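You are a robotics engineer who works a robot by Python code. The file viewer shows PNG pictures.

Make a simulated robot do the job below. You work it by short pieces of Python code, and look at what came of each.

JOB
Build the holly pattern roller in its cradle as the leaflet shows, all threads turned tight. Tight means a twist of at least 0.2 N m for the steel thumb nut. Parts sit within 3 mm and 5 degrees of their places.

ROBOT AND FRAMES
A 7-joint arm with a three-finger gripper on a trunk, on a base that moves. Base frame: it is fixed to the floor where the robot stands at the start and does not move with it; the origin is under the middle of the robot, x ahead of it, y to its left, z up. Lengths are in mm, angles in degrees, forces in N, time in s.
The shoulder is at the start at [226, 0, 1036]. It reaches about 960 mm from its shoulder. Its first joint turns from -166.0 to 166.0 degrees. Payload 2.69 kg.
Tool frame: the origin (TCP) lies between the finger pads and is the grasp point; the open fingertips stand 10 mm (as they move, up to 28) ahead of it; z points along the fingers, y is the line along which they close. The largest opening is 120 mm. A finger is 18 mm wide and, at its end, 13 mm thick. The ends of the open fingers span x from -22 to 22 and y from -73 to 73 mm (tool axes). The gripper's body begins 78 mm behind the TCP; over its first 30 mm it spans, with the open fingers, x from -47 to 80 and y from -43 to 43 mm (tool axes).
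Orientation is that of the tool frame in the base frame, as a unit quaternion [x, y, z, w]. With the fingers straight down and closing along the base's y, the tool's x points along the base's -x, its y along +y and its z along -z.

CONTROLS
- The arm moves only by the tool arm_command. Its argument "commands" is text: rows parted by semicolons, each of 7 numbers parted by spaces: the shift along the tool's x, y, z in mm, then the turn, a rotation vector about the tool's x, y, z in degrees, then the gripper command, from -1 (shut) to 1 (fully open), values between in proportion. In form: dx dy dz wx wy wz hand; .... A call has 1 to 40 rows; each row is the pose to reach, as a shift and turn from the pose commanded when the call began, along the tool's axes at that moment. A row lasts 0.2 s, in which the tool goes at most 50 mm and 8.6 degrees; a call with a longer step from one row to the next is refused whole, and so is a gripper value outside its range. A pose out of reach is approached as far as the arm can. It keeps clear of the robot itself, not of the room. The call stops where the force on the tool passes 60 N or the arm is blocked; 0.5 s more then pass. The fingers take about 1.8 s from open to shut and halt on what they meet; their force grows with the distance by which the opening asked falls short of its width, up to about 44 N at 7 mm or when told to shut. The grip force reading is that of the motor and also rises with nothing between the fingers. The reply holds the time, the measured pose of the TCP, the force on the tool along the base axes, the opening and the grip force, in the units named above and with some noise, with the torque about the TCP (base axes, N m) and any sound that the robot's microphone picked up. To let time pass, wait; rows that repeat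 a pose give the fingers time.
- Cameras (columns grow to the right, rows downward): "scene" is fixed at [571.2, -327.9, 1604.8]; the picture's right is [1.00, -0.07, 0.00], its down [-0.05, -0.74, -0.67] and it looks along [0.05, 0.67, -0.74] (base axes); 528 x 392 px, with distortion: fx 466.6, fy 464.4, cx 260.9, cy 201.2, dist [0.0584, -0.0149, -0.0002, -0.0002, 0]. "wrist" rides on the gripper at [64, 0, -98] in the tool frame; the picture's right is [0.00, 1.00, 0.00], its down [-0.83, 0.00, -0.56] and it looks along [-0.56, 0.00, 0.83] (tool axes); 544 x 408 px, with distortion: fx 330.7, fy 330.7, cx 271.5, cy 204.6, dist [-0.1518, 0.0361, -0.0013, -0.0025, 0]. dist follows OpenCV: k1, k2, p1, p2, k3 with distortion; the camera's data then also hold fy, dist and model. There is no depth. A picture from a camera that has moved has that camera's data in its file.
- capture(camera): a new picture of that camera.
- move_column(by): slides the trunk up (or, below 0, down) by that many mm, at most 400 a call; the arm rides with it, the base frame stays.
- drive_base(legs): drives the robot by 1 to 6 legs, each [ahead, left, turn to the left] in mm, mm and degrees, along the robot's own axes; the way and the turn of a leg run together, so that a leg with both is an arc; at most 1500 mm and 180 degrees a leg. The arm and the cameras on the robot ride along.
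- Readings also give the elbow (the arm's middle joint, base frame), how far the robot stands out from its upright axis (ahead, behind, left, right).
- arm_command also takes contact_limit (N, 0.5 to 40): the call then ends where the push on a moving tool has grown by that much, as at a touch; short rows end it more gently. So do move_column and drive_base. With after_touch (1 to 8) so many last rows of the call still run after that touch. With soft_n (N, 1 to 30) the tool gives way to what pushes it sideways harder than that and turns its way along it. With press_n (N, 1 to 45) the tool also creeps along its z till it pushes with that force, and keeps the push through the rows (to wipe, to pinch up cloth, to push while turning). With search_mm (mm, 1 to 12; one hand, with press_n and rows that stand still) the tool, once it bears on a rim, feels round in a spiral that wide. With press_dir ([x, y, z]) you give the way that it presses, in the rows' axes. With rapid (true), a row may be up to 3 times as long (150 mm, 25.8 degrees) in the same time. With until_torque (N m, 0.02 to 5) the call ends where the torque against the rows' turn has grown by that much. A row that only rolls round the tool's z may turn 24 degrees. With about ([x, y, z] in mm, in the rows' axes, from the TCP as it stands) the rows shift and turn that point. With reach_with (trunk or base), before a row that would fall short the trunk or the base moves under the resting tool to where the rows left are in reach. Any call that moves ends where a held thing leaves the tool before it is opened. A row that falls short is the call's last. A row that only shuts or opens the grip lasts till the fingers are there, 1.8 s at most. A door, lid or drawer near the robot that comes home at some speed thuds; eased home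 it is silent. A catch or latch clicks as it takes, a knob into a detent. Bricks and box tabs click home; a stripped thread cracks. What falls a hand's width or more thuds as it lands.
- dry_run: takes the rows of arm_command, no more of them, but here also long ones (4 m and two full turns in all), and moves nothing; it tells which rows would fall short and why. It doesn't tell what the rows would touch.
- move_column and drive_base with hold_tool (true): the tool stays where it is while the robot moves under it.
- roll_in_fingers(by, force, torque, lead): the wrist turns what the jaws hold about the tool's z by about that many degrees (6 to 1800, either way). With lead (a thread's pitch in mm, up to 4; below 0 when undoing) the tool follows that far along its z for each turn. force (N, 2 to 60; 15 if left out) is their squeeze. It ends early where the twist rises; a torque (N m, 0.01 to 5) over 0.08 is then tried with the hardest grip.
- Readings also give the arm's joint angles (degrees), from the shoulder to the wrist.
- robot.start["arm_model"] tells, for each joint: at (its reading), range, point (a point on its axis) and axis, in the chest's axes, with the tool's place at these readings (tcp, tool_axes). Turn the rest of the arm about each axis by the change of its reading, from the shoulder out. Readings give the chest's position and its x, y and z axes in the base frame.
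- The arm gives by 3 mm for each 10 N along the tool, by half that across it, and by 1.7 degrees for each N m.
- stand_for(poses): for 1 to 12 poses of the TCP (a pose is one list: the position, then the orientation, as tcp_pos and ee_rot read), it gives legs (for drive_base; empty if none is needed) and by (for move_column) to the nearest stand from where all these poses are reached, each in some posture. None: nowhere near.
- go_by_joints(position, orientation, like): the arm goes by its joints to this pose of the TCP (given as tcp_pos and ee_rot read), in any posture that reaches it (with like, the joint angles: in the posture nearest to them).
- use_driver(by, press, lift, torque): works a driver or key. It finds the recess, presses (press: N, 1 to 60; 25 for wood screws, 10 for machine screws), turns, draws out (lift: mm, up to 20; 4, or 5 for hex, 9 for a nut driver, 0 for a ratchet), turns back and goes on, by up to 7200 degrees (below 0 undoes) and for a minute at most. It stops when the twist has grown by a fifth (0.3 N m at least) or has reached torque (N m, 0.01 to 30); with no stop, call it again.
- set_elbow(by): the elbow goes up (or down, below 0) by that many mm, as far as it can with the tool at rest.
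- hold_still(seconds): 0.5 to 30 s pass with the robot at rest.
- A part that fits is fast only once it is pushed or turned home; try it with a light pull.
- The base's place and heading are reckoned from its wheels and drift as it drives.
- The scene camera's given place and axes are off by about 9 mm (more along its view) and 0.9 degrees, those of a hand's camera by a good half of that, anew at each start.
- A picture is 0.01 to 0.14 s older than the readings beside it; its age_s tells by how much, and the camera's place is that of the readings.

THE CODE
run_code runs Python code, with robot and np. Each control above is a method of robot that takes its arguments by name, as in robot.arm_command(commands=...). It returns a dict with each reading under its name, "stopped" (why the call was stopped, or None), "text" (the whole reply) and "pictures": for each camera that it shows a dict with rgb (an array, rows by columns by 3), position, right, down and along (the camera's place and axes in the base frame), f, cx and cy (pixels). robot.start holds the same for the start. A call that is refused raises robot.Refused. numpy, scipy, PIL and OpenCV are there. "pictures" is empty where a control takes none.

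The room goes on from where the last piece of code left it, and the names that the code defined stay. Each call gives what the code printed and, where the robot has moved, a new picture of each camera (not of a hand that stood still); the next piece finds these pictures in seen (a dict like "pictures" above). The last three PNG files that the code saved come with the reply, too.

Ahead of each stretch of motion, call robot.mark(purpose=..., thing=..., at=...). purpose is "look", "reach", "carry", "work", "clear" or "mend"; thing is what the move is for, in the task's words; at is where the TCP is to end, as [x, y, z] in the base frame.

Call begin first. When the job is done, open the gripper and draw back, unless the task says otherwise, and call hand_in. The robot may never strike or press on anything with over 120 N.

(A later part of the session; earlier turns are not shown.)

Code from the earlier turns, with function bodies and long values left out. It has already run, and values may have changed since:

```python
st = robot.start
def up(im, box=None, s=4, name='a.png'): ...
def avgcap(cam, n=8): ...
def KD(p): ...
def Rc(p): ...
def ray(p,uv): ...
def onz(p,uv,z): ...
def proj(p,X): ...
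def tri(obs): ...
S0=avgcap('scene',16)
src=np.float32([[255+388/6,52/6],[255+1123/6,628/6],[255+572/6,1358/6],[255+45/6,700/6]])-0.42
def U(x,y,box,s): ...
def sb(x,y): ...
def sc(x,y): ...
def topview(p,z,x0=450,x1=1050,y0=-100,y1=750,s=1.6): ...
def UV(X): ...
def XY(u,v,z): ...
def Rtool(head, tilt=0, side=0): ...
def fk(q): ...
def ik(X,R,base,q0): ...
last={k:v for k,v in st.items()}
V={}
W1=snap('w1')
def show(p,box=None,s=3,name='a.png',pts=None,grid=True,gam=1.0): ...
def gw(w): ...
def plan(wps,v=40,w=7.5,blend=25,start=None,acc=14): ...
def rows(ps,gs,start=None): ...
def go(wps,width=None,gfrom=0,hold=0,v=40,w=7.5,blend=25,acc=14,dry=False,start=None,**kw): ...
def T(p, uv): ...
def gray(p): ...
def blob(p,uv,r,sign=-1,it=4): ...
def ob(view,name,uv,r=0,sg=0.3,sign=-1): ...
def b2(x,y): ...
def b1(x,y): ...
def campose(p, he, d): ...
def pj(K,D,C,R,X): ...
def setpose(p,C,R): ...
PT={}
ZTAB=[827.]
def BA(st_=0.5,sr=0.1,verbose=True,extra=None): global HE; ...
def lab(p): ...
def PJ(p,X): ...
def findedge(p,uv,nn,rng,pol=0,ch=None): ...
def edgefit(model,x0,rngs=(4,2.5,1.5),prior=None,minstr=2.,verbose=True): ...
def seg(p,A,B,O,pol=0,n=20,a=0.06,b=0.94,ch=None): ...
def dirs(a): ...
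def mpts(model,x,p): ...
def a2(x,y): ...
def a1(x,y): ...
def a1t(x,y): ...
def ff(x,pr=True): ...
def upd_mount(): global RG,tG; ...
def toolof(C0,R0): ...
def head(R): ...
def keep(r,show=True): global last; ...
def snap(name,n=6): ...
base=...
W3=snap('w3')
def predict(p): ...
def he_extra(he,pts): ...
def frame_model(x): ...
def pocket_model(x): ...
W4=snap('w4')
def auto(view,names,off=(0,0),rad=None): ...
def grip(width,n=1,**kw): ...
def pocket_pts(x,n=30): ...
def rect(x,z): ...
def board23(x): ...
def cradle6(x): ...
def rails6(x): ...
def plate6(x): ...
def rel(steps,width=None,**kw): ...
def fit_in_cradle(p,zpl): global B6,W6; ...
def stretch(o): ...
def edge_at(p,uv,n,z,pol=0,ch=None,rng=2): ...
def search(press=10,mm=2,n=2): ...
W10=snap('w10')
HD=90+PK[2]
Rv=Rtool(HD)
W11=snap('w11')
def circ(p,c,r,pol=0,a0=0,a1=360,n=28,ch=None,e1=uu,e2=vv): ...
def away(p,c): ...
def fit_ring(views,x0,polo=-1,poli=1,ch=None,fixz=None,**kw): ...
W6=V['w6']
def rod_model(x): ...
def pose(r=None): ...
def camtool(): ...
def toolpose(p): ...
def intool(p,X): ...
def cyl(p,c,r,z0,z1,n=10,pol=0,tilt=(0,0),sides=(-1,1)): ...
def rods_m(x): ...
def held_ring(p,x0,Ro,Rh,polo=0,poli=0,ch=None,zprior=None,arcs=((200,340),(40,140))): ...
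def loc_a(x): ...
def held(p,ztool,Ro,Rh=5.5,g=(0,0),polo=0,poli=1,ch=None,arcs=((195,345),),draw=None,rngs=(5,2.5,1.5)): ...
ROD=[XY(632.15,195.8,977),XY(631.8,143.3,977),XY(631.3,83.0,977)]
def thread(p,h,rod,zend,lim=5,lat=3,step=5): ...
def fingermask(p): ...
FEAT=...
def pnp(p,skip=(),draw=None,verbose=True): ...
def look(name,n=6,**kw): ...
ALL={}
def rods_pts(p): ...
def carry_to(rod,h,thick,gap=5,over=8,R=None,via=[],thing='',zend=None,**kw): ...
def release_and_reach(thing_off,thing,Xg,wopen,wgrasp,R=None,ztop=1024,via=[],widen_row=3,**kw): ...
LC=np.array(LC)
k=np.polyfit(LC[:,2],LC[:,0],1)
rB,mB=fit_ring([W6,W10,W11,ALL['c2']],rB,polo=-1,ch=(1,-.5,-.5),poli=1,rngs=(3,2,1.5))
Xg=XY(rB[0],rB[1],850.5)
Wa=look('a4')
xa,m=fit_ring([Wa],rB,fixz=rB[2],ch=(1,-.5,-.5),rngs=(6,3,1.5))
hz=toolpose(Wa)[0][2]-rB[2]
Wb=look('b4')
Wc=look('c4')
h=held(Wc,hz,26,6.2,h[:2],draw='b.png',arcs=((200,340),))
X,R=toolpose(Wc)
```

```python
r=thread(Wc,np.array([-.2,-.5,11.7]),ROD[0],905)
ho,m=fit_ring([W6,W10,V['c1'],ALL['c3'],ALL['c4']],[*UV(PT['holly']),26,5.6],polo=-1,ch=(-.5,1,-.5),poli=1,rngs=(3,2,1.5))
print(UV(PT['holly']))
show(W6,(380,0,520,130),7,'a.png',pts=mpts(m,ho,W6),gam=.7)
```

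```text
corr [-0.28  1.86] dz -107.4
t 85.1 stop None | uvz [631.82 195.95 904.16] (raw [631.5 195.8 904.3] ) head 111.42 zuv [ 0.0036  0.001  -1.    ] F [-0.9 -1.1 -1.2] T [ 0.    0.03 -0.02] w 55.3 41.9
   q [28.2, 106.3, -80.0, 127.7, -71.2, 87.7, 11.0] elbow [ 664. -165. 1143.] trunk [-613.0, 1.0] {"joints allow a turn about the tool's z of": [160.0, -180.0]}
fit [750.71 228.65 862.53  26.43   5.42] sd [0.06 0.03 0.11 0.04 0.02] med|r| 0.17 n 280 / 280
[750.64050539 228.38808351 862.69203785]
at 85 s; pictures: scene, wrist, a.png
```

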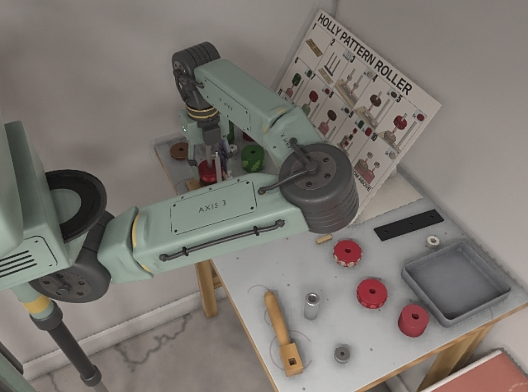

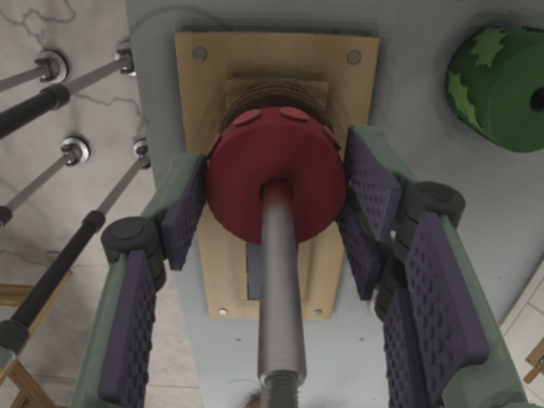

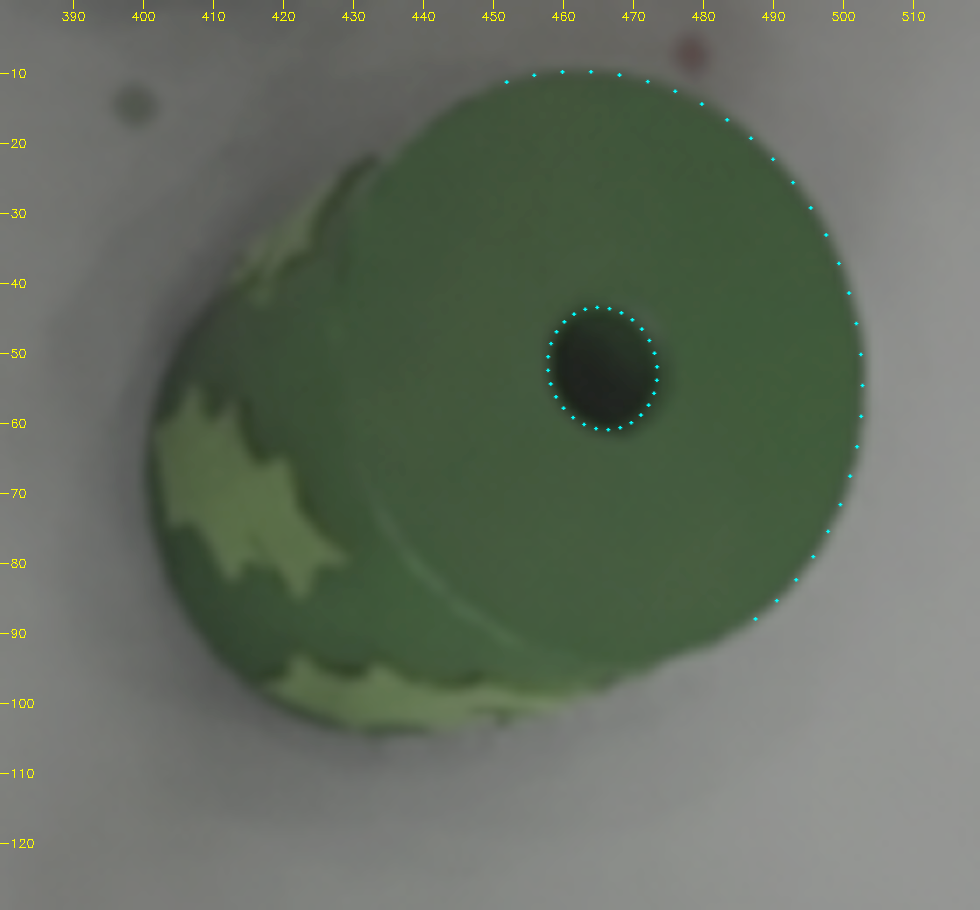

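```python
Xg=XY(ho[0],ho[1],866)
r=release_and_reach('red berry disc','green holly drum',Xg,67,67,via=[(np.r_[Xg[:2],1018],Rv)],blend=36)
FEAT.remove('holly')
Wa=look('a5');xa,m=fit_ring([Wa],ho,fixz=ho[2],ch=(-.5,1,-.5),rngs=(6,3,1.5))
print('in tool',intool(Wa,XY(*xa[:3])).round(2))
show(Wa,None,2,'a.png',pts=mpts(m,xa,Wa))
```

```text
t 85.9 stop None | uvz [631.76 195.93 904.25] (raw [631.5 195.8 904.4] ) head 111.43 zuv [ 0.0037  0.0011 -1.    ] F [0.  0.  0.1] T [0.02 0.   0.  ] w 66.9 0.0
   q [28.2, 106.3, -79.9, 127.7, -71.2, 87.7, 11.0] elbow [ 664. -163. 1142.] trunk [-613.0, 1.0] {"joints allow a turn about the tool's z of": [160.0, -180.0]}
t 88.7 stop None | uvz [751.35 228.87 865.67] (raw [751.8 229.  866. ] ) head 111.51 zuv [-0.0002 -0.0039 -1.    ] F [ 0.1 -0.3  0.1] T [-0.02  0.03  0.04] w 66.9 0.1
   q [20.9, 100.7, -88.3, 106.4, -79.3, 88.9, -4.1] elbow [ 685. -130. 1105.] trunk [-613.0, 1.0] {"joints allow a turn about the tool's z of": [180.0, -170.0]}
pnp [ 0.52  0.26 -0.69] [ 0.03 -0.03 -0.03] scr2:0.3 scr4:1.0 sp11:0.1 sp12:0.1
fit [750.72 229.04 862.53  26.64   5.37] sd [0.04 0.05 0.02 0.05 0.04] med|r| 0.19 n 55 / 56
in tool [-0.11 -1.18  2.44]
at 89 s; pictures: scene, wrist, b.png, a.png
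```

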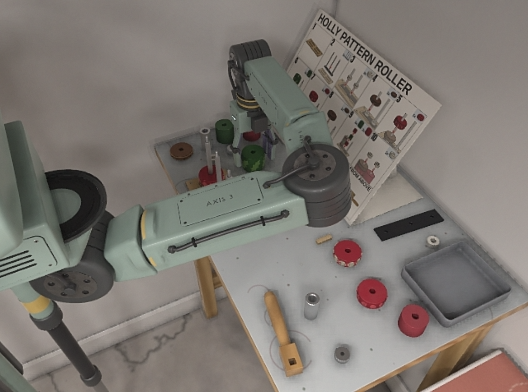

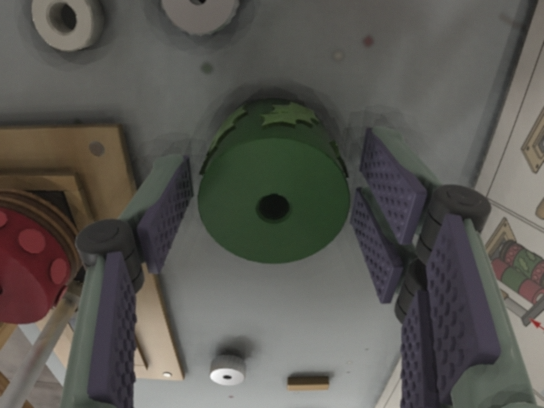

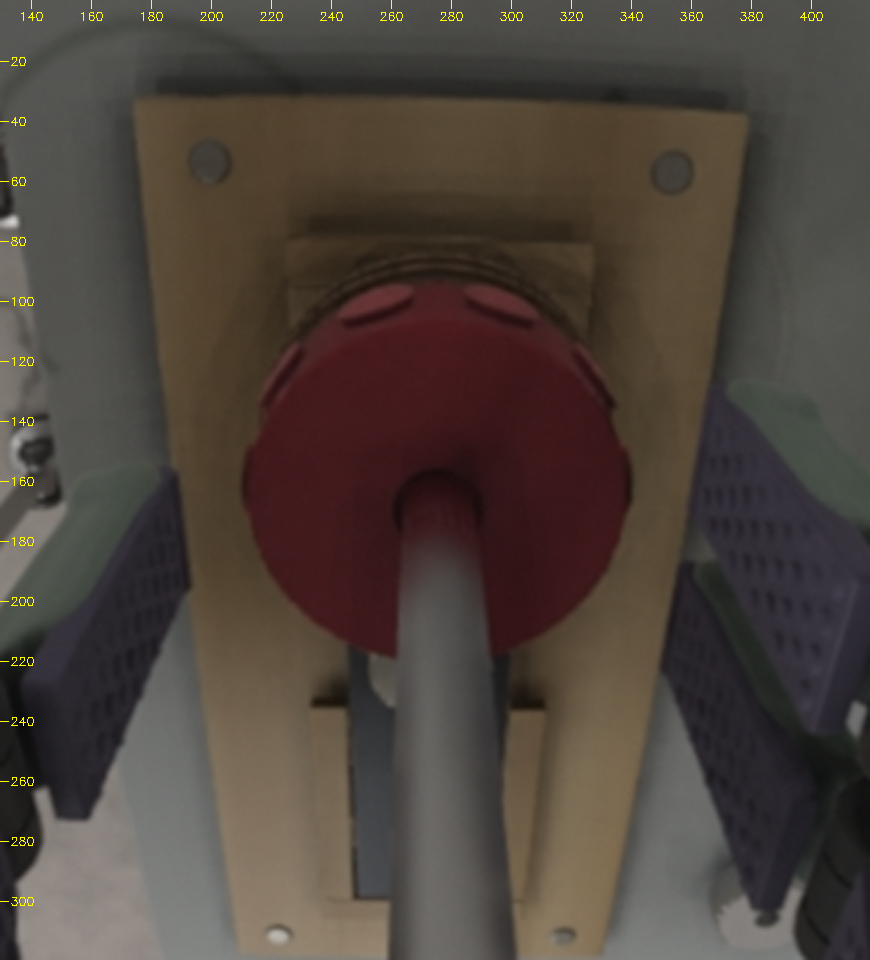

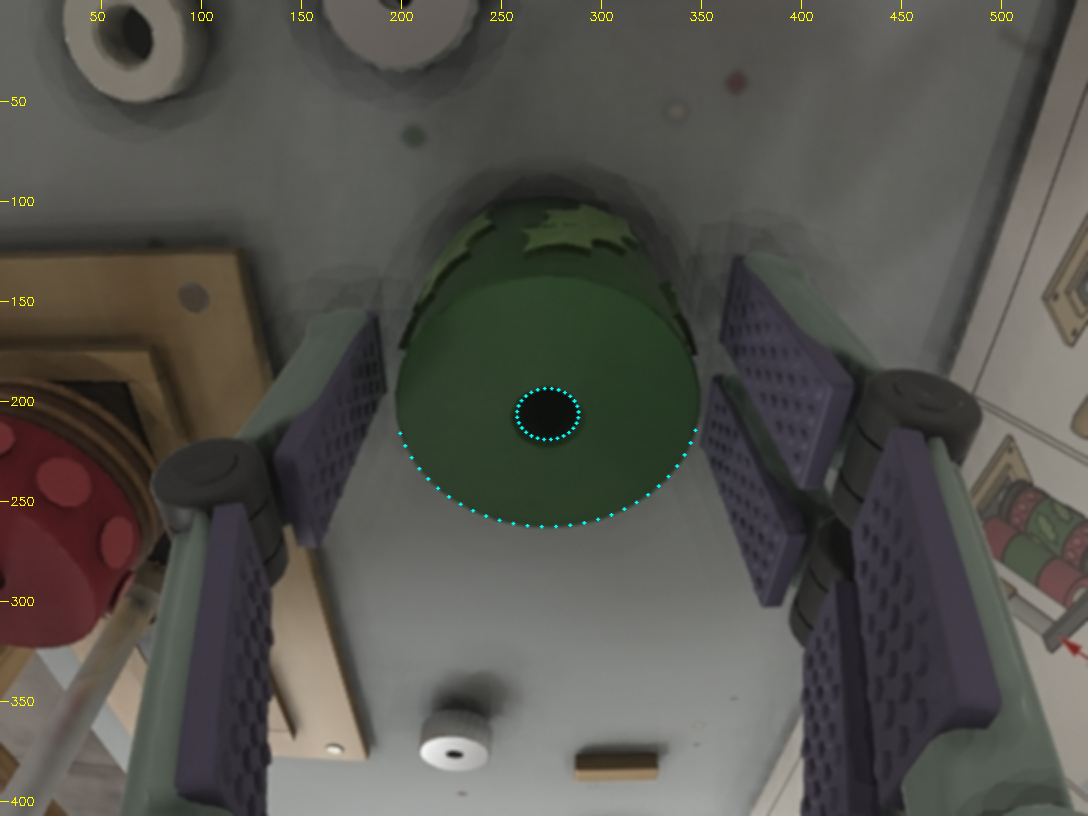

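```python
hz=toolpose(Wa)[0][2]-ho[2]
h0=held(Wa,hz,26.5,5.4,(0,-1),arcs=((200,340),(40,140)))
r=grip(49)
Wb=look('b5');h=held(Wb,hz,26.5,5.4,(0,0),arcs=((200,340),(40,140)))
r=carry_to(ROD[0],h,43.2,thing='green holly drum',zend=917,blend=30,over=10)
Wc=look('c5');h=held(Wc,hz,26.5,5.4,h[:2],draw='b.png',arcs=((200,340),(40,140)))
X,R=toolpose(Wc);print(hz,UV(X+R@h))
show(Wc,(150,0,400,408),3,'a.png',pts=rods_pts(Wc))
```

```text
fit [-0.85 -1.09 26.21  6.38] sd [0.03 0.03 0.03 0.03] med|r| 0.17 n 87 / 96
t 90.0 stop None | uvz [751.18 228.89 865.79] (raw [751.7 229.1 866.1] ) head 111.51 zuv [ 0.0001 -0.004  -1.    ] F [-0.1  0.  -0. ] T [-0.   -0.03  0.01] w 54.4 26.1
   q [20.9, 100.7, -88.3, 106.5, -79.3, 88.8, -4.0] elbow [ 685. -130. 1105.] trunk [-613.0, 1.0] {"joints allow a turn about the tool's z of": [180.0, -170.0]}
pnp [ 0.47  0.29 -0.46] [ 0.02 -0.01 -0.01] scr2:0.2 scr4:1.5 sp11:0.0 sp12:0.0
fit [-0.8  -0.63 26.15  5.89] sd [0.03 0.06 0.03 0.07] med|r| 0.25 n 79 / 96
t 92.4 stop None | uvz [ 632.22  196.36 1028.04] (raw [ 632.3  197.  1028.2] ) head 110.95 zuv [-0.0027  0.0024 -1.    ] F [ 0.8 -0.2 -0.9] T [-0.03 -0.04 -0.03] w 54.4 25.7
   q [28.5, 113.9, -66.0, 117.8, -57.4, 98.0, 7.7] elbow [ 643. -157. 1194.] trunk [-613.0, 1.0] {"joints allow a turn about the tool's z of": [170.0, -190.0]}
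pnp [0.21 0.02 0.39] [-0.01 -0.03 -0.01] scr3:0.4 scr4:0.1 sp2:0.1 sp3:0.3 sp4:0.2 sp5:0.2 sp6:0.2 sp7:0.1 redA:0.0 nut3:0.4
fit [-0.82 -0.57 26.13  6.39] sd [0.03 0.03 0.03 0.03] med|r| 0.12 n 80 / 96
2.4438373567046483 [ 631.86657186  195.54228458 1026.00054801]
at 92 s; pictures: scene, wrist, b.png, a.png
```

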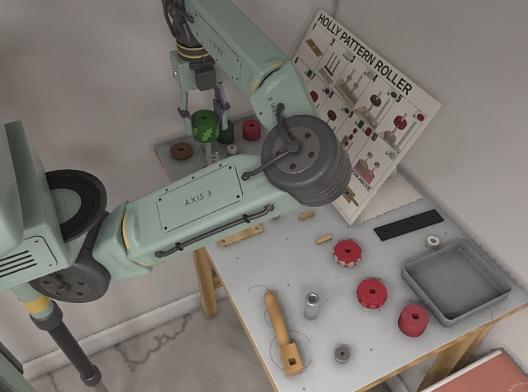

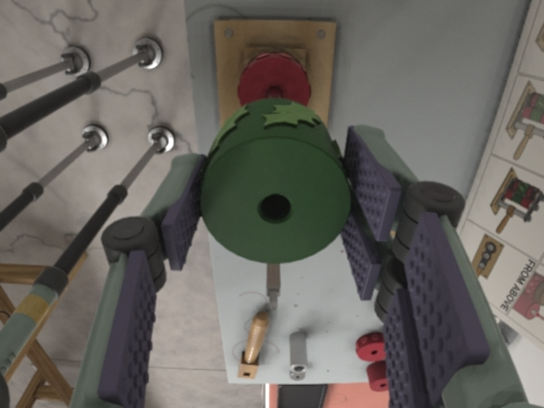

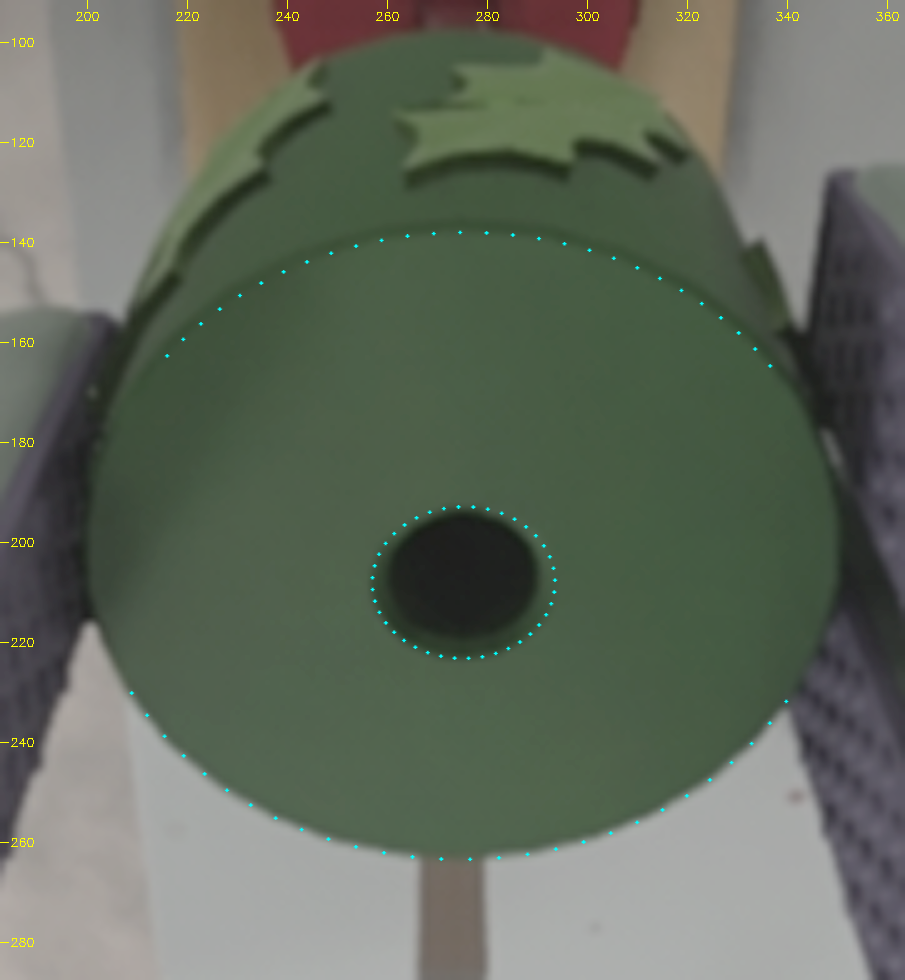

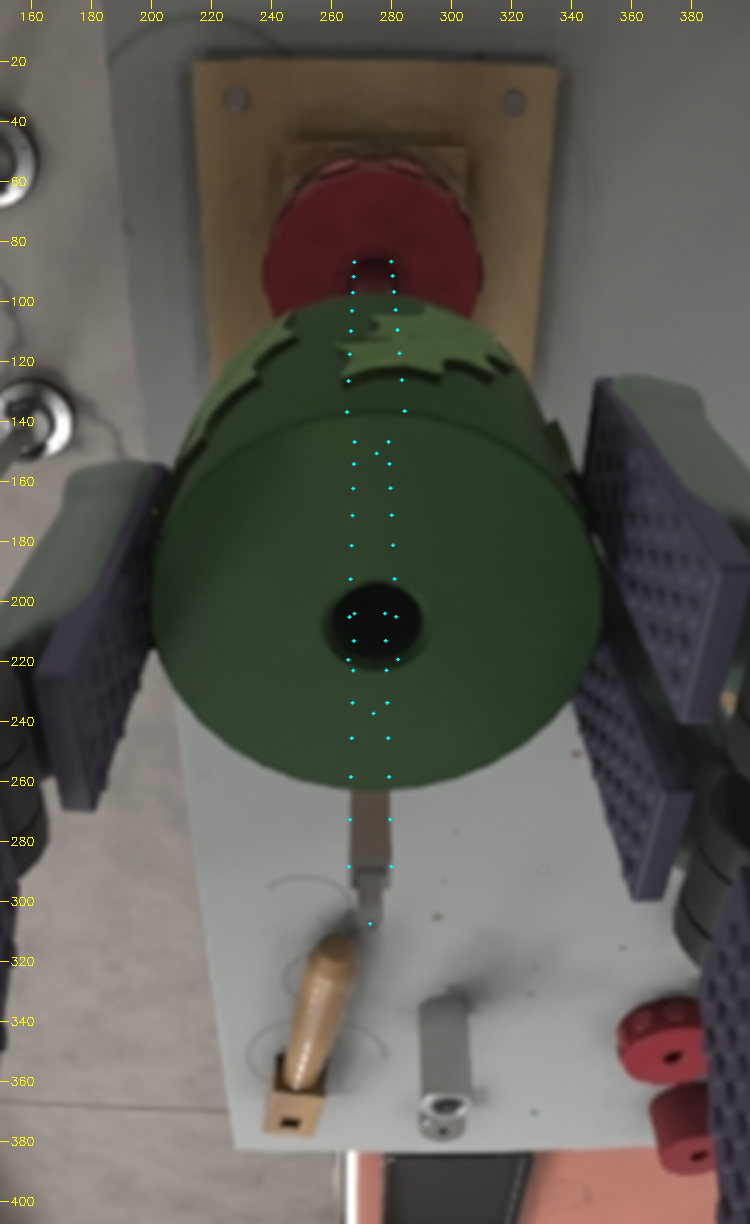

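```python
r=thread(Wc,h+[.2,-.1,0],ROD[0],913)
rA,m=fit_ring([W1,W3,W4],[*UV(PT['redA']),26.3,5.4],polo=-1,ch=(1,-.5,-.5),poli=1,rngs=(3,2,1.5))
print(UV(PT['redA']),UV(PT['redplain2']))
```

```text
corr [0.38 0.06] dz -115.4
t 98.0 stop stopped in row 25: the force on the tool changed by as much as was asked; the commanded pose now lies on the row's line, as far along as the tool got | uvz [633.2  195.85 920.4 ] (raw [633.6 196.1 919.9] ) head 110.91 zuv [-0.0027  0.0018 -1.    ] F [-0.6  0.8  0.7] T [-0.01 -0.09 -0.02] w 54.4 25.7
   q [28.4, 107.7, -78.2, 126.4, -68.8, 88.5, 10.5] elbow [ 661. -164. 1151.] trunk [-612.0, 1.0] {"joints allow a turn about the tool's z of": [170.0, -190.0], 'stopped in row 25': "the force on the tool changed by as much as was asked; the commanded pose now lies on the row's line, as far along as the tool got"}
fit [ 788.72 -196.87  838.55   26.49    5.24] sd [0.1  0.11 0.18 0.07 0.05] med|r| 0.14 n 165 / 168
[ 788.2783824  -197.18331359  838.6993032 ] [ 816.98113108 -277.28749135  852.92463577]
at 98 s; pictures: scene, wrist
```

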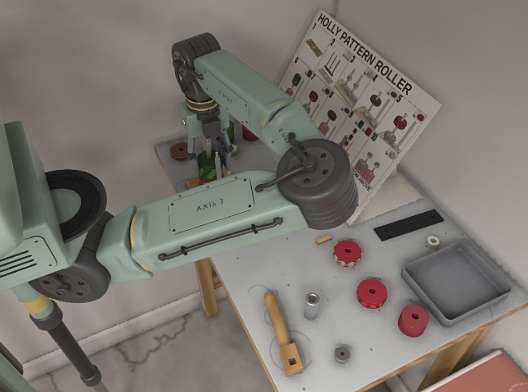

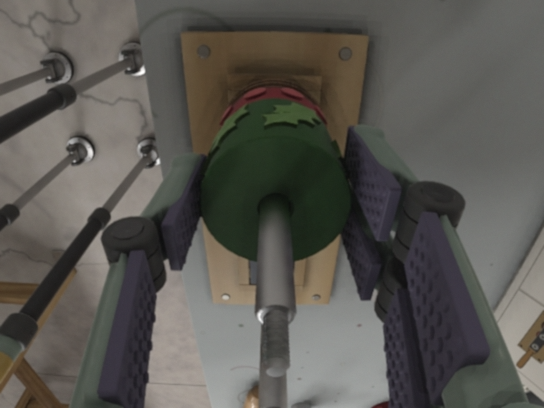

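```python
print('tray base',UV(onz(W1,[(158,253.5),(240,254)],819.3)).round(0),'rim',UV(onz(W1,[(152,266),(245,267),(248,334)],850)).round(0))
Xg=XY(rA[0],rA[1],850)
r=release_and_reach('green holly drum','red berry disc',Xg,67,67,via=[(XY(700,40,1024),Rv),(np.r_[Xg[:2],950],Rv)],blend=40)
FEAT.remove('redA')
Wa=look('a6');hz=toolpose(Wa)[0][2]-839.1
h0=held(Wa,hz,26,6.2,(0,0),arcs=((200,340),(50,130)),draw='a.png')
```

```text
tray base [[ 871. -303.  819.]
 [ 869. -191.  819.]] rim [[ 865. -301.  850.]
 [ 863. -182.  850.]
 [1003. -183.  850.]]
t 98.5 stop None | uvz [633.21 195.81 920.39] (raw [633.6 196.1 919.9] ) head 110.91 zuv [-0.0025  0.0018 -1.    ] F [-0.3  0.4  0.2] T [ 0.01  0.01 -0.02] w 66.9 0.1
   q [28.4, 107.7, -78.2, 126.5, -68.8, 88.5, 10.5] elbow [ 661. -164. 1151.] trunk [-612.0, 1.0] {"joints allow a turn about the tool's z of": [170.0, -190.0]}
t 102.5 stop None | uvz [ 789.53 -196.78  849.11] (raw [ 789.8 -196.2  849.5] ) head 111.49 zuv [ 0.0001 -0.0029 -1.    ] F [ 0.5 -0.1 -0.1] T [ 0.01  0.03 -0.02] w 66.9 0.0
   q [74.9, 96.8, -87.5, 108.9, -82.9, 90.3, -55.5] elbow [ 472. -368. 1078.] trunk [-612.0, 1.0] {"joints allow a turn about the tool's z of": [230.0, -110.0]}
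pnp [-0.22 -0.51  0.74] [-0.03 -0.01 -0.01] redplain2:0.1
fit [ 1.65 -1.02 26.33  6.4 ] sd [0.03 0.03 0.02 0.03] med|r| 0.13 n 88 / 96
at 103 s; pictures: scene, wrist, b.png, a.png
```

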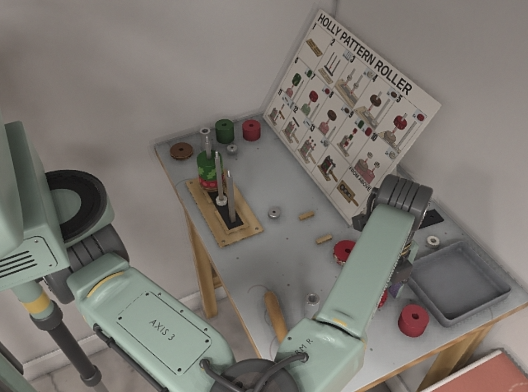

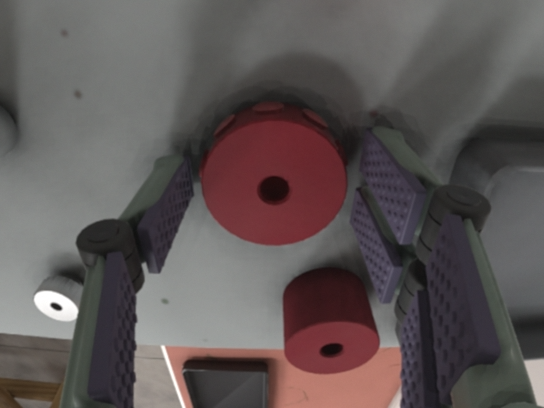

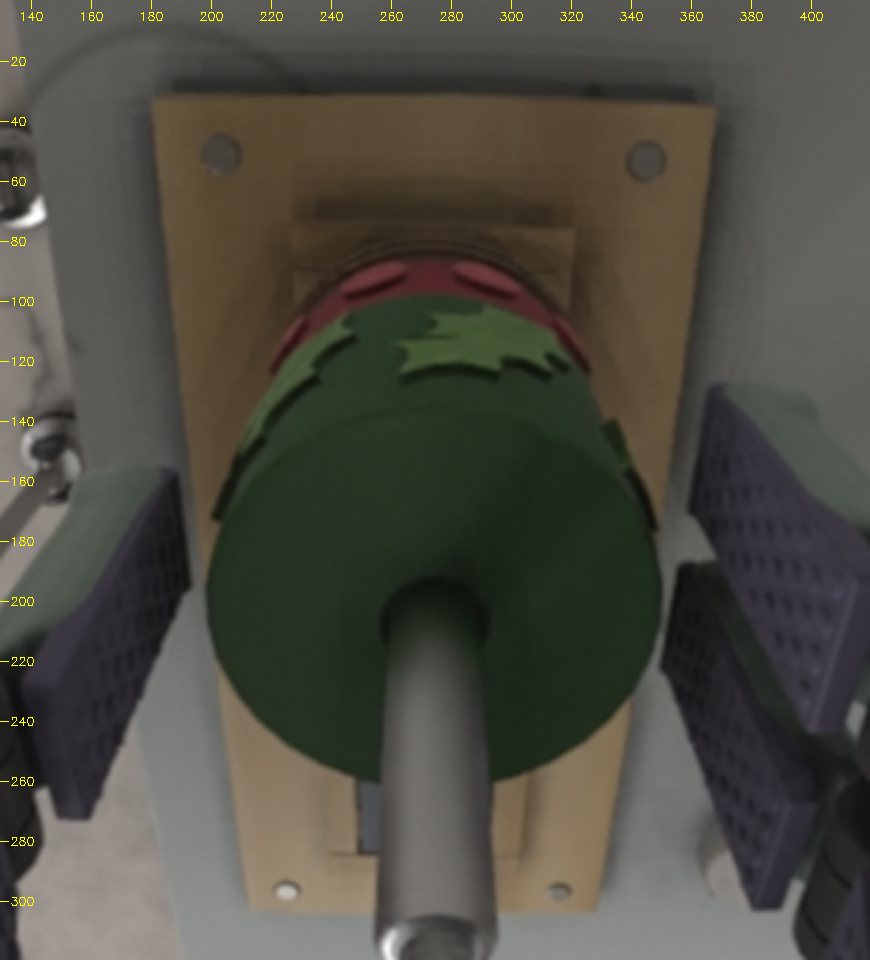

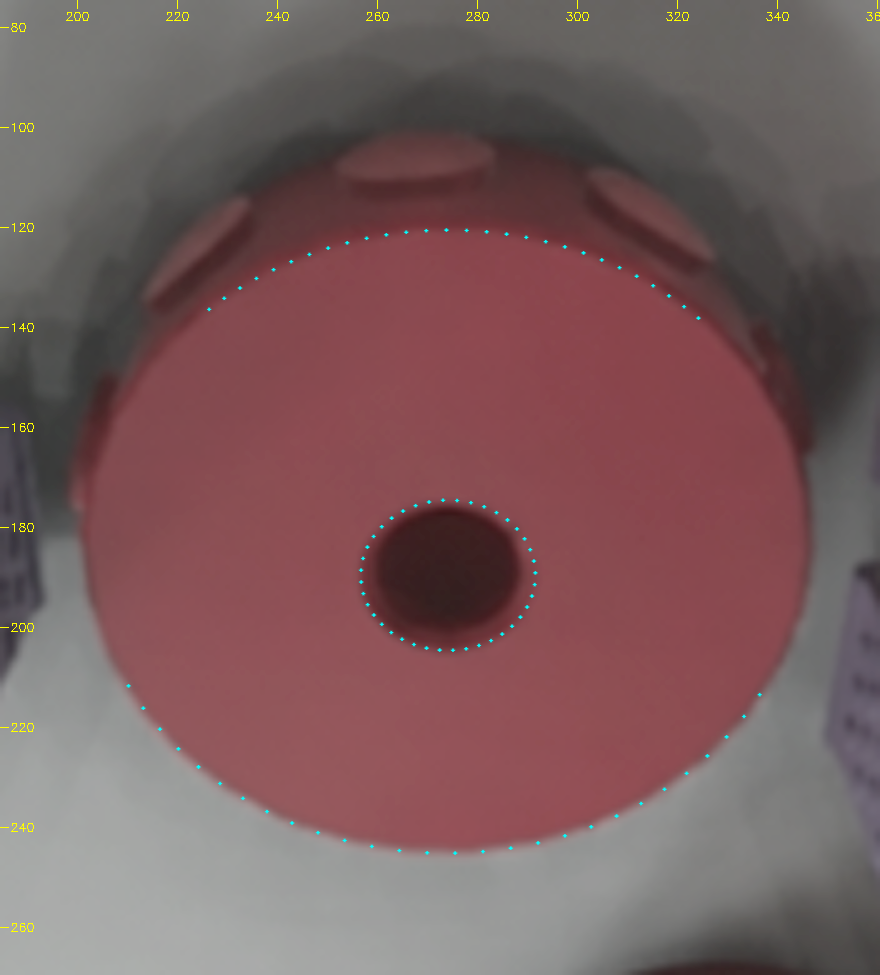

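```python
def hover_report(name,hz,Ro,Rh,g,arcs=((200,340),(50,130)),**kw):
    p=look(name);h=held(p,hz,Ro,Rh,g[:2],draw='b.png',arcs=arcs,**kw)
    X,R=toolpose(p);print('hole at',UV(X+R@h).round(2))
    show(p,(150,0,400,408),3,'a.png',pts=rods_pts(p));return p,h
r=grip(50)
Wb=look('b6');h=held(Wb,hz,26.3,6.3,(1.5,-.5),arcs=((200,340),(50,130)))
X,R=pose()
r=carry_to(ROD[0],h,20,thing='red berry disc',zend=948,over=10,blend=34,via=[(np.r_[X[:2],930],Rv),(XY(710,20,1023),Rv)])
Wc,h=hover_report('c6',hz,26.3,6.3,h)
```

```text
t 103.7 stop None | uvz [ 789.57 -196.69  849.39] (raw [ 789.9 -196.1  849.8] ) head 111.50 zuv [ 0.0016 -0.0049 -1.    ] F [ 0.1  0.1 -0.1] T [-0.05  0.   -0.01] w 55.6 25.7
   q [74.9, 96.8, -87.4, 108.9, -83.0, 90.3, -55.5] elbow [ 472. -368. 1078.] trunk [-612.0, 1.0] {"joints allow a turn about the tool's z of": [230.0, -110.0]}
pnp [-0.14 -0.74  0.43] [-0.02 -0.02 -0.  ] sp2:1.6 redplain2:0.2
fit [ 1.72 -0.68 26.28  6.37] sd [0.03 0.03 0.03 0.04] med|r| 0.17 n 89 / 96
t 107.2 stop None | uvz [ 632.16  194.85 1015.02] (raw [ 632.   195.1 1015.1] ) head 111.25 zuv [-0.0013 -0.0005 -1.    ] F [ 0.7  0.1 -0.2] T [-0.03  0.    0.  ] w 55.6 25.9
   q [28.8, 113.1, -67.0, 119.1, -58.5, 97.1, 7.5] elbow [ 645. -163. 1187.] trunk [-612.0, 1.0] {"joints allow a turn about the tool's z of": [170.0, -190.0]}
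pnp [0.44 0.13 0.34] [ 0.02 -0.02  0.1 ] scr3:1.4 scr4:0.3 sp2:0.3 sp3:0.2 sp4:0.3 sp5:0.1 sp6:0.1 sp7:0.2 sp10:0.2 nut3:1.2
fit [ 1.75 -0.67 26.23  6.41] sd [0.03 0.03 0.03 0.03] med|r| 0.13 n 78 / 96
hole at [ 632.1   196.75 1004.56]
at 107 s; pictures: scene, wrist, b.png, a.png
```

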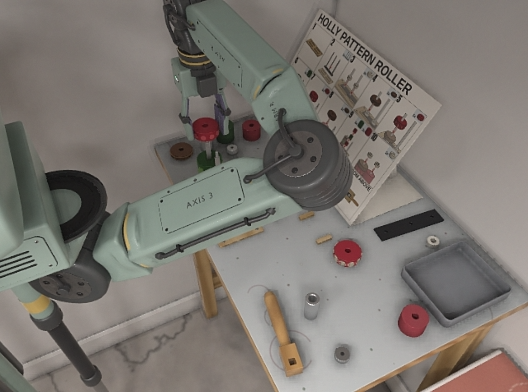

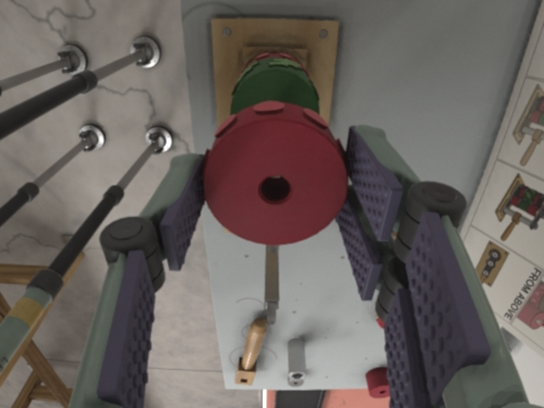

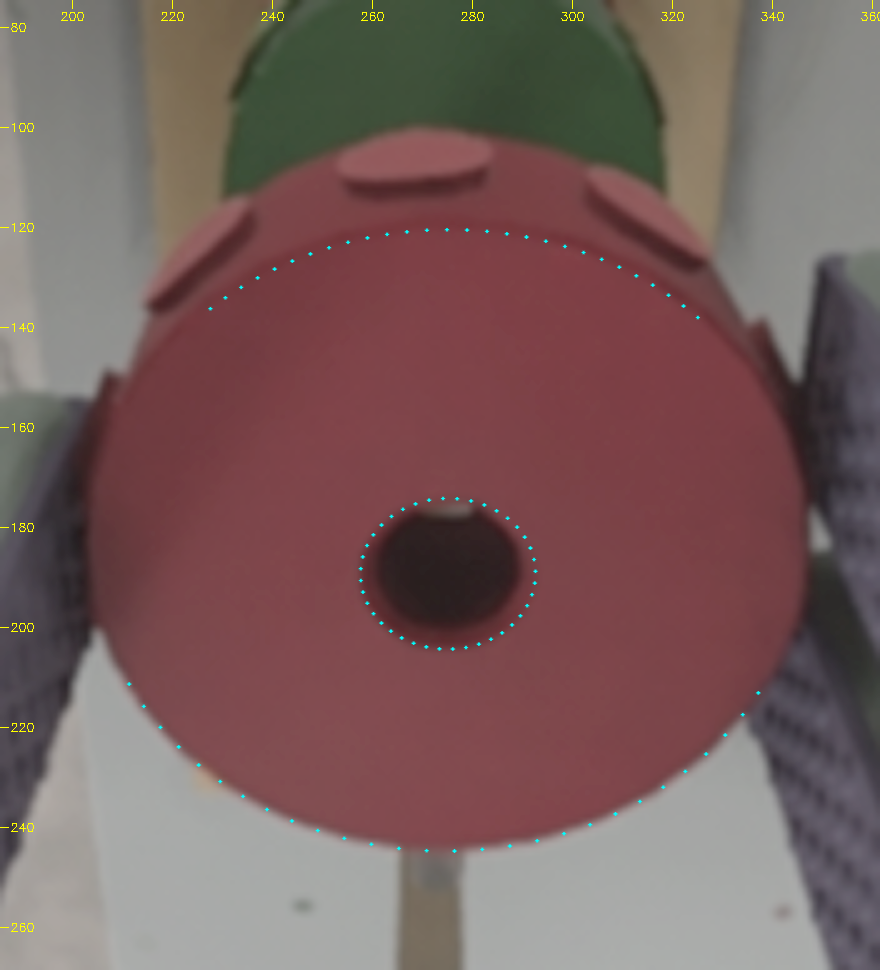

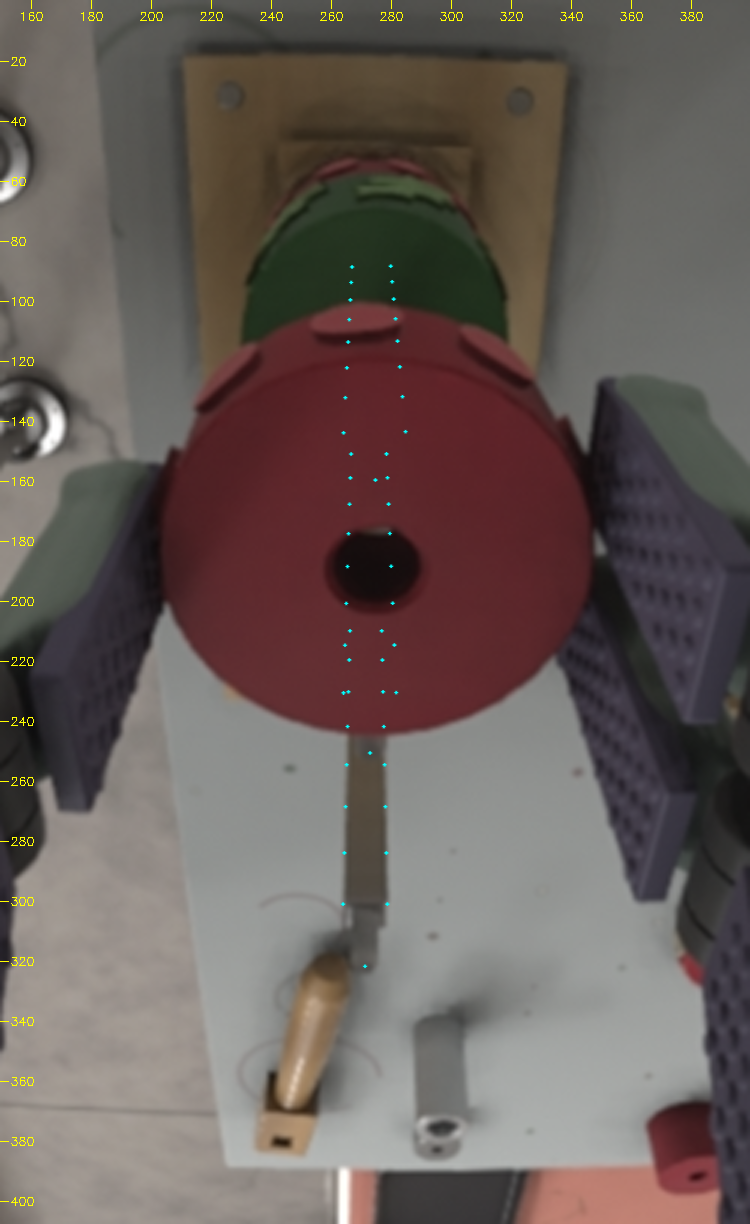

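```python
r=thread(Wc,h,ROD[0],944)
S2=avgcap('scene',12);S2['C0']=S0['C0'];setpose(S2,S0['position'],Rc(S0))
show(S0,(145,100,285,185),10,'a.png',gam=.8)
show(W6,(0,40,190,110),7,'b.png')
show(S0,(120,270,260,392),6,'c.png')
```

```text
corr [ 0.05 -0.95] dz -71.3
t 111.1 stop stopped in row 16: the force on the tool changed by as much as was asked; the commanded pose now lies on the row's line, as far along as the tool got | uvz [633.16 193.21 947.19] (raw [632.7 193.5 947.5] ) head 111.39 zuv [-0.0015  0.0016 -1.    ] F [0.5 0.2 0.3] T [ 0.01 -0.    0.03] w 55.6 25.7
   q [29.1, 109.1, -74.3, 125.0, -65.5, 91.1, 9.2] elbow [ 657. -166. 1161.] trunk [-611.0, 2.0] {"joints allow a turn about the tool's z of": [170.0, -190.0], 'stopped in row 16': "the force on the tool changed by as much as was asked; the commanded pose now lies on the row's line, as far along as the tool got"}
at 111 s; pictures: scene, wrist, a.png, b.png, c.png
```

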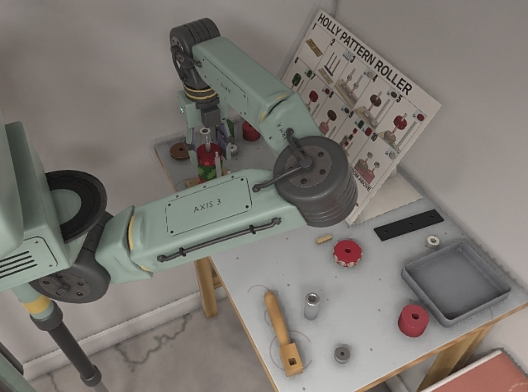

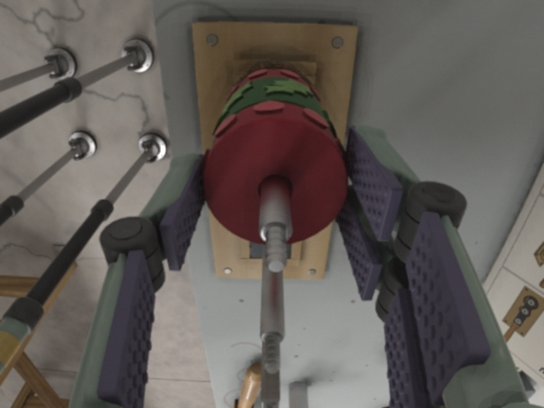

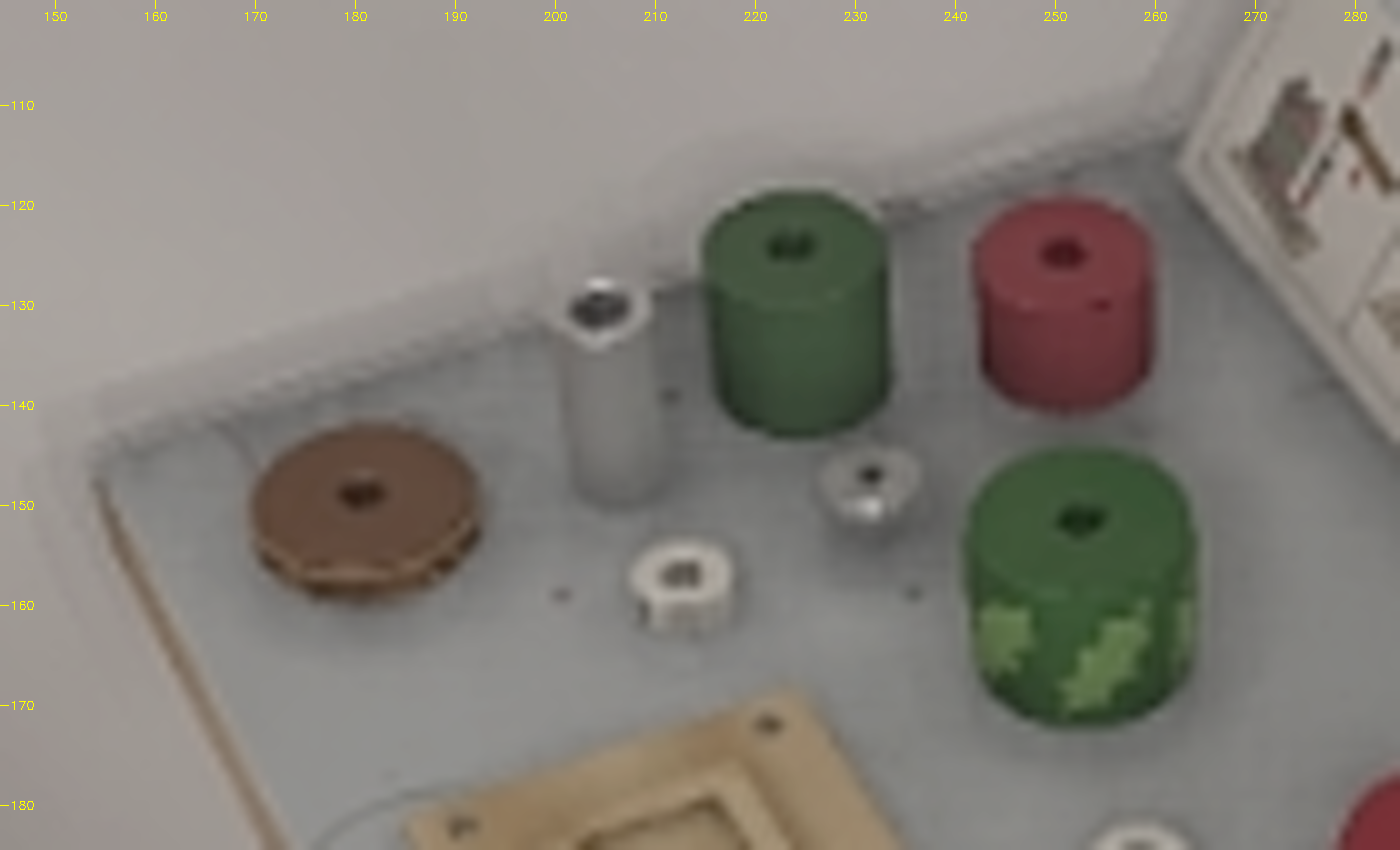

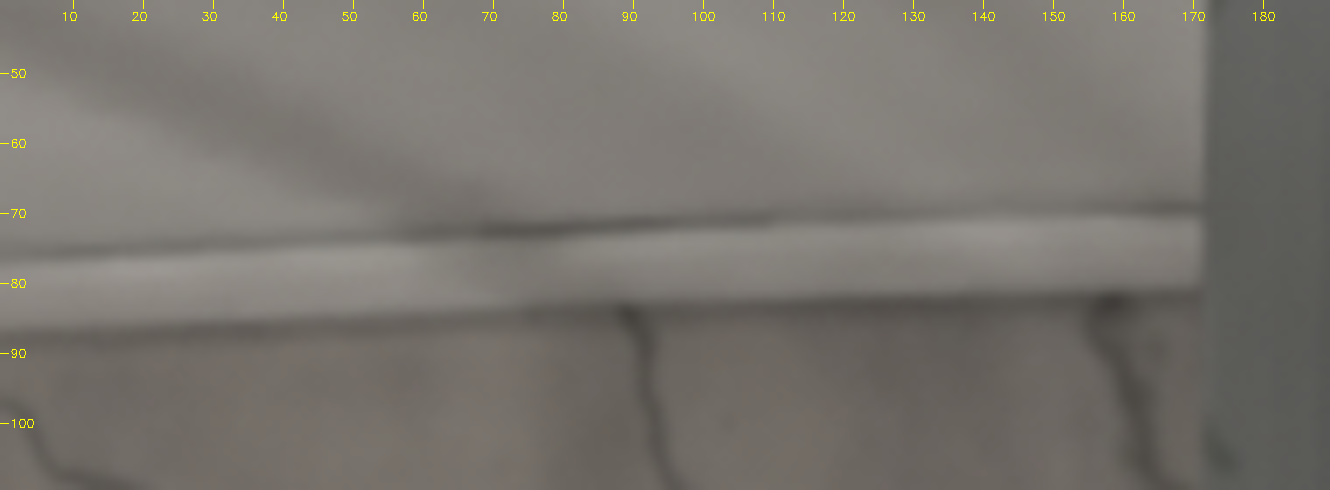

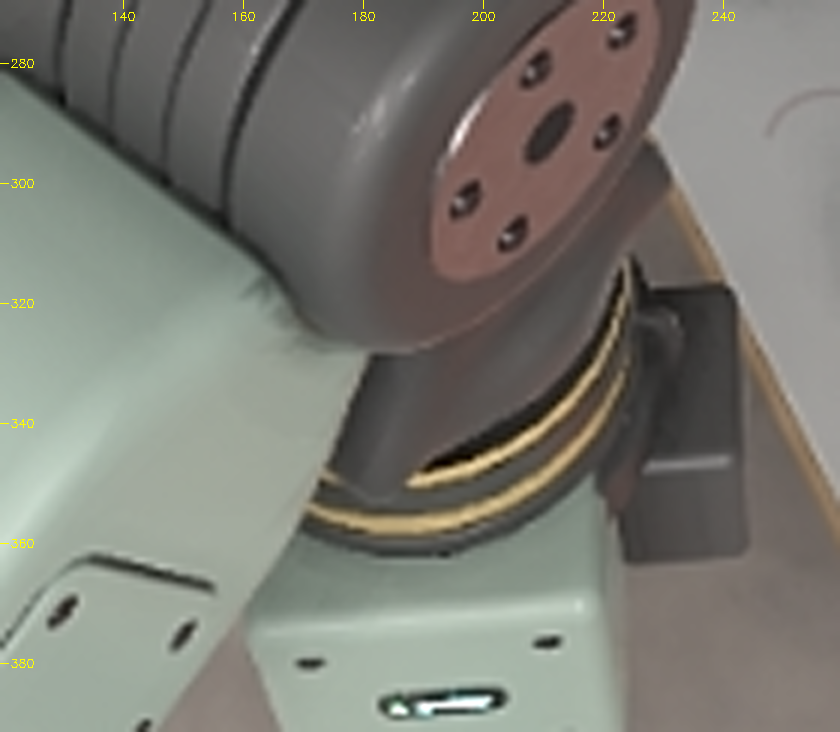

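```python
ZT=ZTAB[0]
for zz_ in (60,80,100): print('skirt top',zz_,UV(onz(W6,[(5,76),(90,71.5),(168,69.5)],zz_)).round(0).tolist())
print('table edge',UV(onz(S0,[(154,145.5),(195,133),(236,121),(262,113.5)],ZT)).round(0).tolist())
L={}
for n,uv,h_,r_ in [('brown1',(180.6,149),13.4,3.6),('sleeve1',(204.4,130.3),55,0),('greenplain',(223.6,124),43.2,3.3),('redplain1',(250.8,124.8),33.6,3.3),('nut1',(231.4,147),16,0),('white1',(212.5,157),10,0),('holly',(252.6,151.5),43.2,3.5)]:
    c=blob(S0,uv,r_)[0] if r_ else np.array(uv)
    L[n]=onz(S0,c,ZT+h_);print(n,UV(L[n]).round(1))
print('white1 wrist',UV(onz(ALL['a5'],(65.5,17.5),ZT+10)))
for n,uv in (('sleeve1',(206,150.5)),('green',(224.6,143.2)),('red',(251.2,140.6))): print(n,'base front',UV(onz(S0,uv,ZT)).round(1))
# gripper body corners at the start
X0,R0=pose(st)
for uv in [(217,370),(161,375),(242,317),(244,362),(226,317)]:
    for yy in (-25,):
        o=R0.T@(S0['position']-X0-[3,3,0]);d=R0.T@ray(S0,uv);print(uv,(o+d*(yy-o[1])/d[1]).round(0))
```

```text
skirt top 60 [[-223.0, 428.0, 60.0], [76.0, 425.0, 60.0], [324.0, 422.0, 60.0]]
skirt top 80 [[-206.0, 423.0, 80.0], [87.0, 420.0, 80.0], [330.0, 417.0, 80.0]]
skirt top 100 [[-189.0, 417.0, 100.0], [98.0, 415.0, 100.0], [336.0, 411.0, 100.0]]
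table edge [[561.0, 405.0, 819.0], [671.0, 405.0, 819.0], [786.0, 402.0, 819.0], [862.0, 400.0, 819.0]]
brown1 [612.4 347.1 832.7]
sleeve1 [675.5 338.4 874.3]
greenplain [731.9 353.  862.5]
redplain1 [795.8 330.4 852.9]
nut1 [725.  294.8 835.3]
white1 [671.6 288.4 829.3]
holly [750.9 228.  862.5]
white1 wrist [674.25685752 289.53219506 829.31096194]
sleeve1 base front [670.1 328.6 819.3]
green base front [722.6 333.1 819.3]
red base front [786.9 311.7 819.3]
(217, 370) [-14. -25. -81.]
(161, 375) [ 41. -25. -82.]
(242, 317) [ -42.  -25. -183.]
(244, 362) [-41. -25. -94.]
(226, 317) [ -29.  -25. -185.]
at 111 s; pictures: none, as the robot has not moved
```

```python
def tray_(p,uv,ax,val):
    X,R=toolpose(p);o=R.T@(p['position']-X);d=R.T@ray(p,uv);return (o+d*(val-o[ax])/d[ax]).round(1)
p=ALL['a4'];print(p['w'],tray_(p,(78,240),0,10),tray_(p,(103,234),0,10),tray_(p,(489,207),0,23),tray_(p,(60,400),0,8))
R202=Rtool(HD+90)
Xp=XY(612,327,960);Xg=XY(612.4,347,849.5)
X,R=pose()
go([(np.r_[X[:2],1022],Rv),(XY(615,310,1022),Rtool(HD+70)),(Xp,R202),(Xg,R202)],dry=True)
q=np.array(last['joint angles'])
for X_,R_ in [(Xp,R202),(Xg,R202)]:
    q,e,pts=ik(X_,R_,base,q);d=pts[5]-pts[3];print(q.round(0),UV(pts[3]).round(0),np.degrees(np.arctan2(d[1],d[0])))
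robot.mark(purpose='clear',thing='red berry disc',at=[X[0],X[1],1022])
r=grip(63)
p=snap('tmp',2);V.pop('tmp');show(p,(130,0,420,320),3,'b.png')
X,R=pose()
robot.mark(purpose='reach',thing='brown disc',at=Xg.tolist())
r=go([(np.r_[X[:2],1026],Rv),(XY(615,290,1026),Rtool(HD+75)),(Xp,R202)],v=44,acc=12,blend=30)
WL=snap('wl',12);WL['avg']=pose()
show(WL,None,2.5,'a.png',pts=PJ(WL,np.array(list(L.values()))))
```

```text
66.3 [ 10.  -52.5 -30.1] [ 10.  -46.7 -27.3] [ 23.   50.5 -31.5] [  8.  -37.7 -70.1]
19 every row is in reach
[  3. 103. -75. 109. -72.  99. -71.] [ 694.  -19. 1127.] 125.27511141795122
[  1.  96. -86. 111. -84.  91. -69.] [ 702.   -3. 1072.] 126.4174533098502
t 111.7 stop None | uvz [633.14 193.21 947.16] (raw [632.7 193.5 947.5] ) head 111.39 zuv [-0.0016  0.0015 -1.    ] F [0.3 0.1 0.2] T [-0.05  0.02 -0.02] w 62.8 0.0
   q [29.1, 109.1, -74.3, 125.0, -65.4, 91.1, 9.2] elbow [ 657. -166. 1161.] trunk [-611.0, 2.0] {"joints allow a turn about the tool's z of": [170.0, -190.0]}
t 115.7 stop None | uvz [611.65 326.71 961.79] (raw [612.2 326.4 961.9] ) head 201.13 zuv [ 0.0015  0.004  -1.    ] F [ 0.1 -0.4  0.1] T [ 0.    0.03 -0.02] w 62.8 0.1
   q [3.0, 102.4, -74.4, 109.1, -73.0, 100.1, -70.2] elbow [ 696.  -18. 1123.] trunk [-611.0, 2.0] {"joints allow a turn about the tool's z of": [250.0, -100.0]}
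at 116 s; pictures: scene, wrist, b.png, a.png
```

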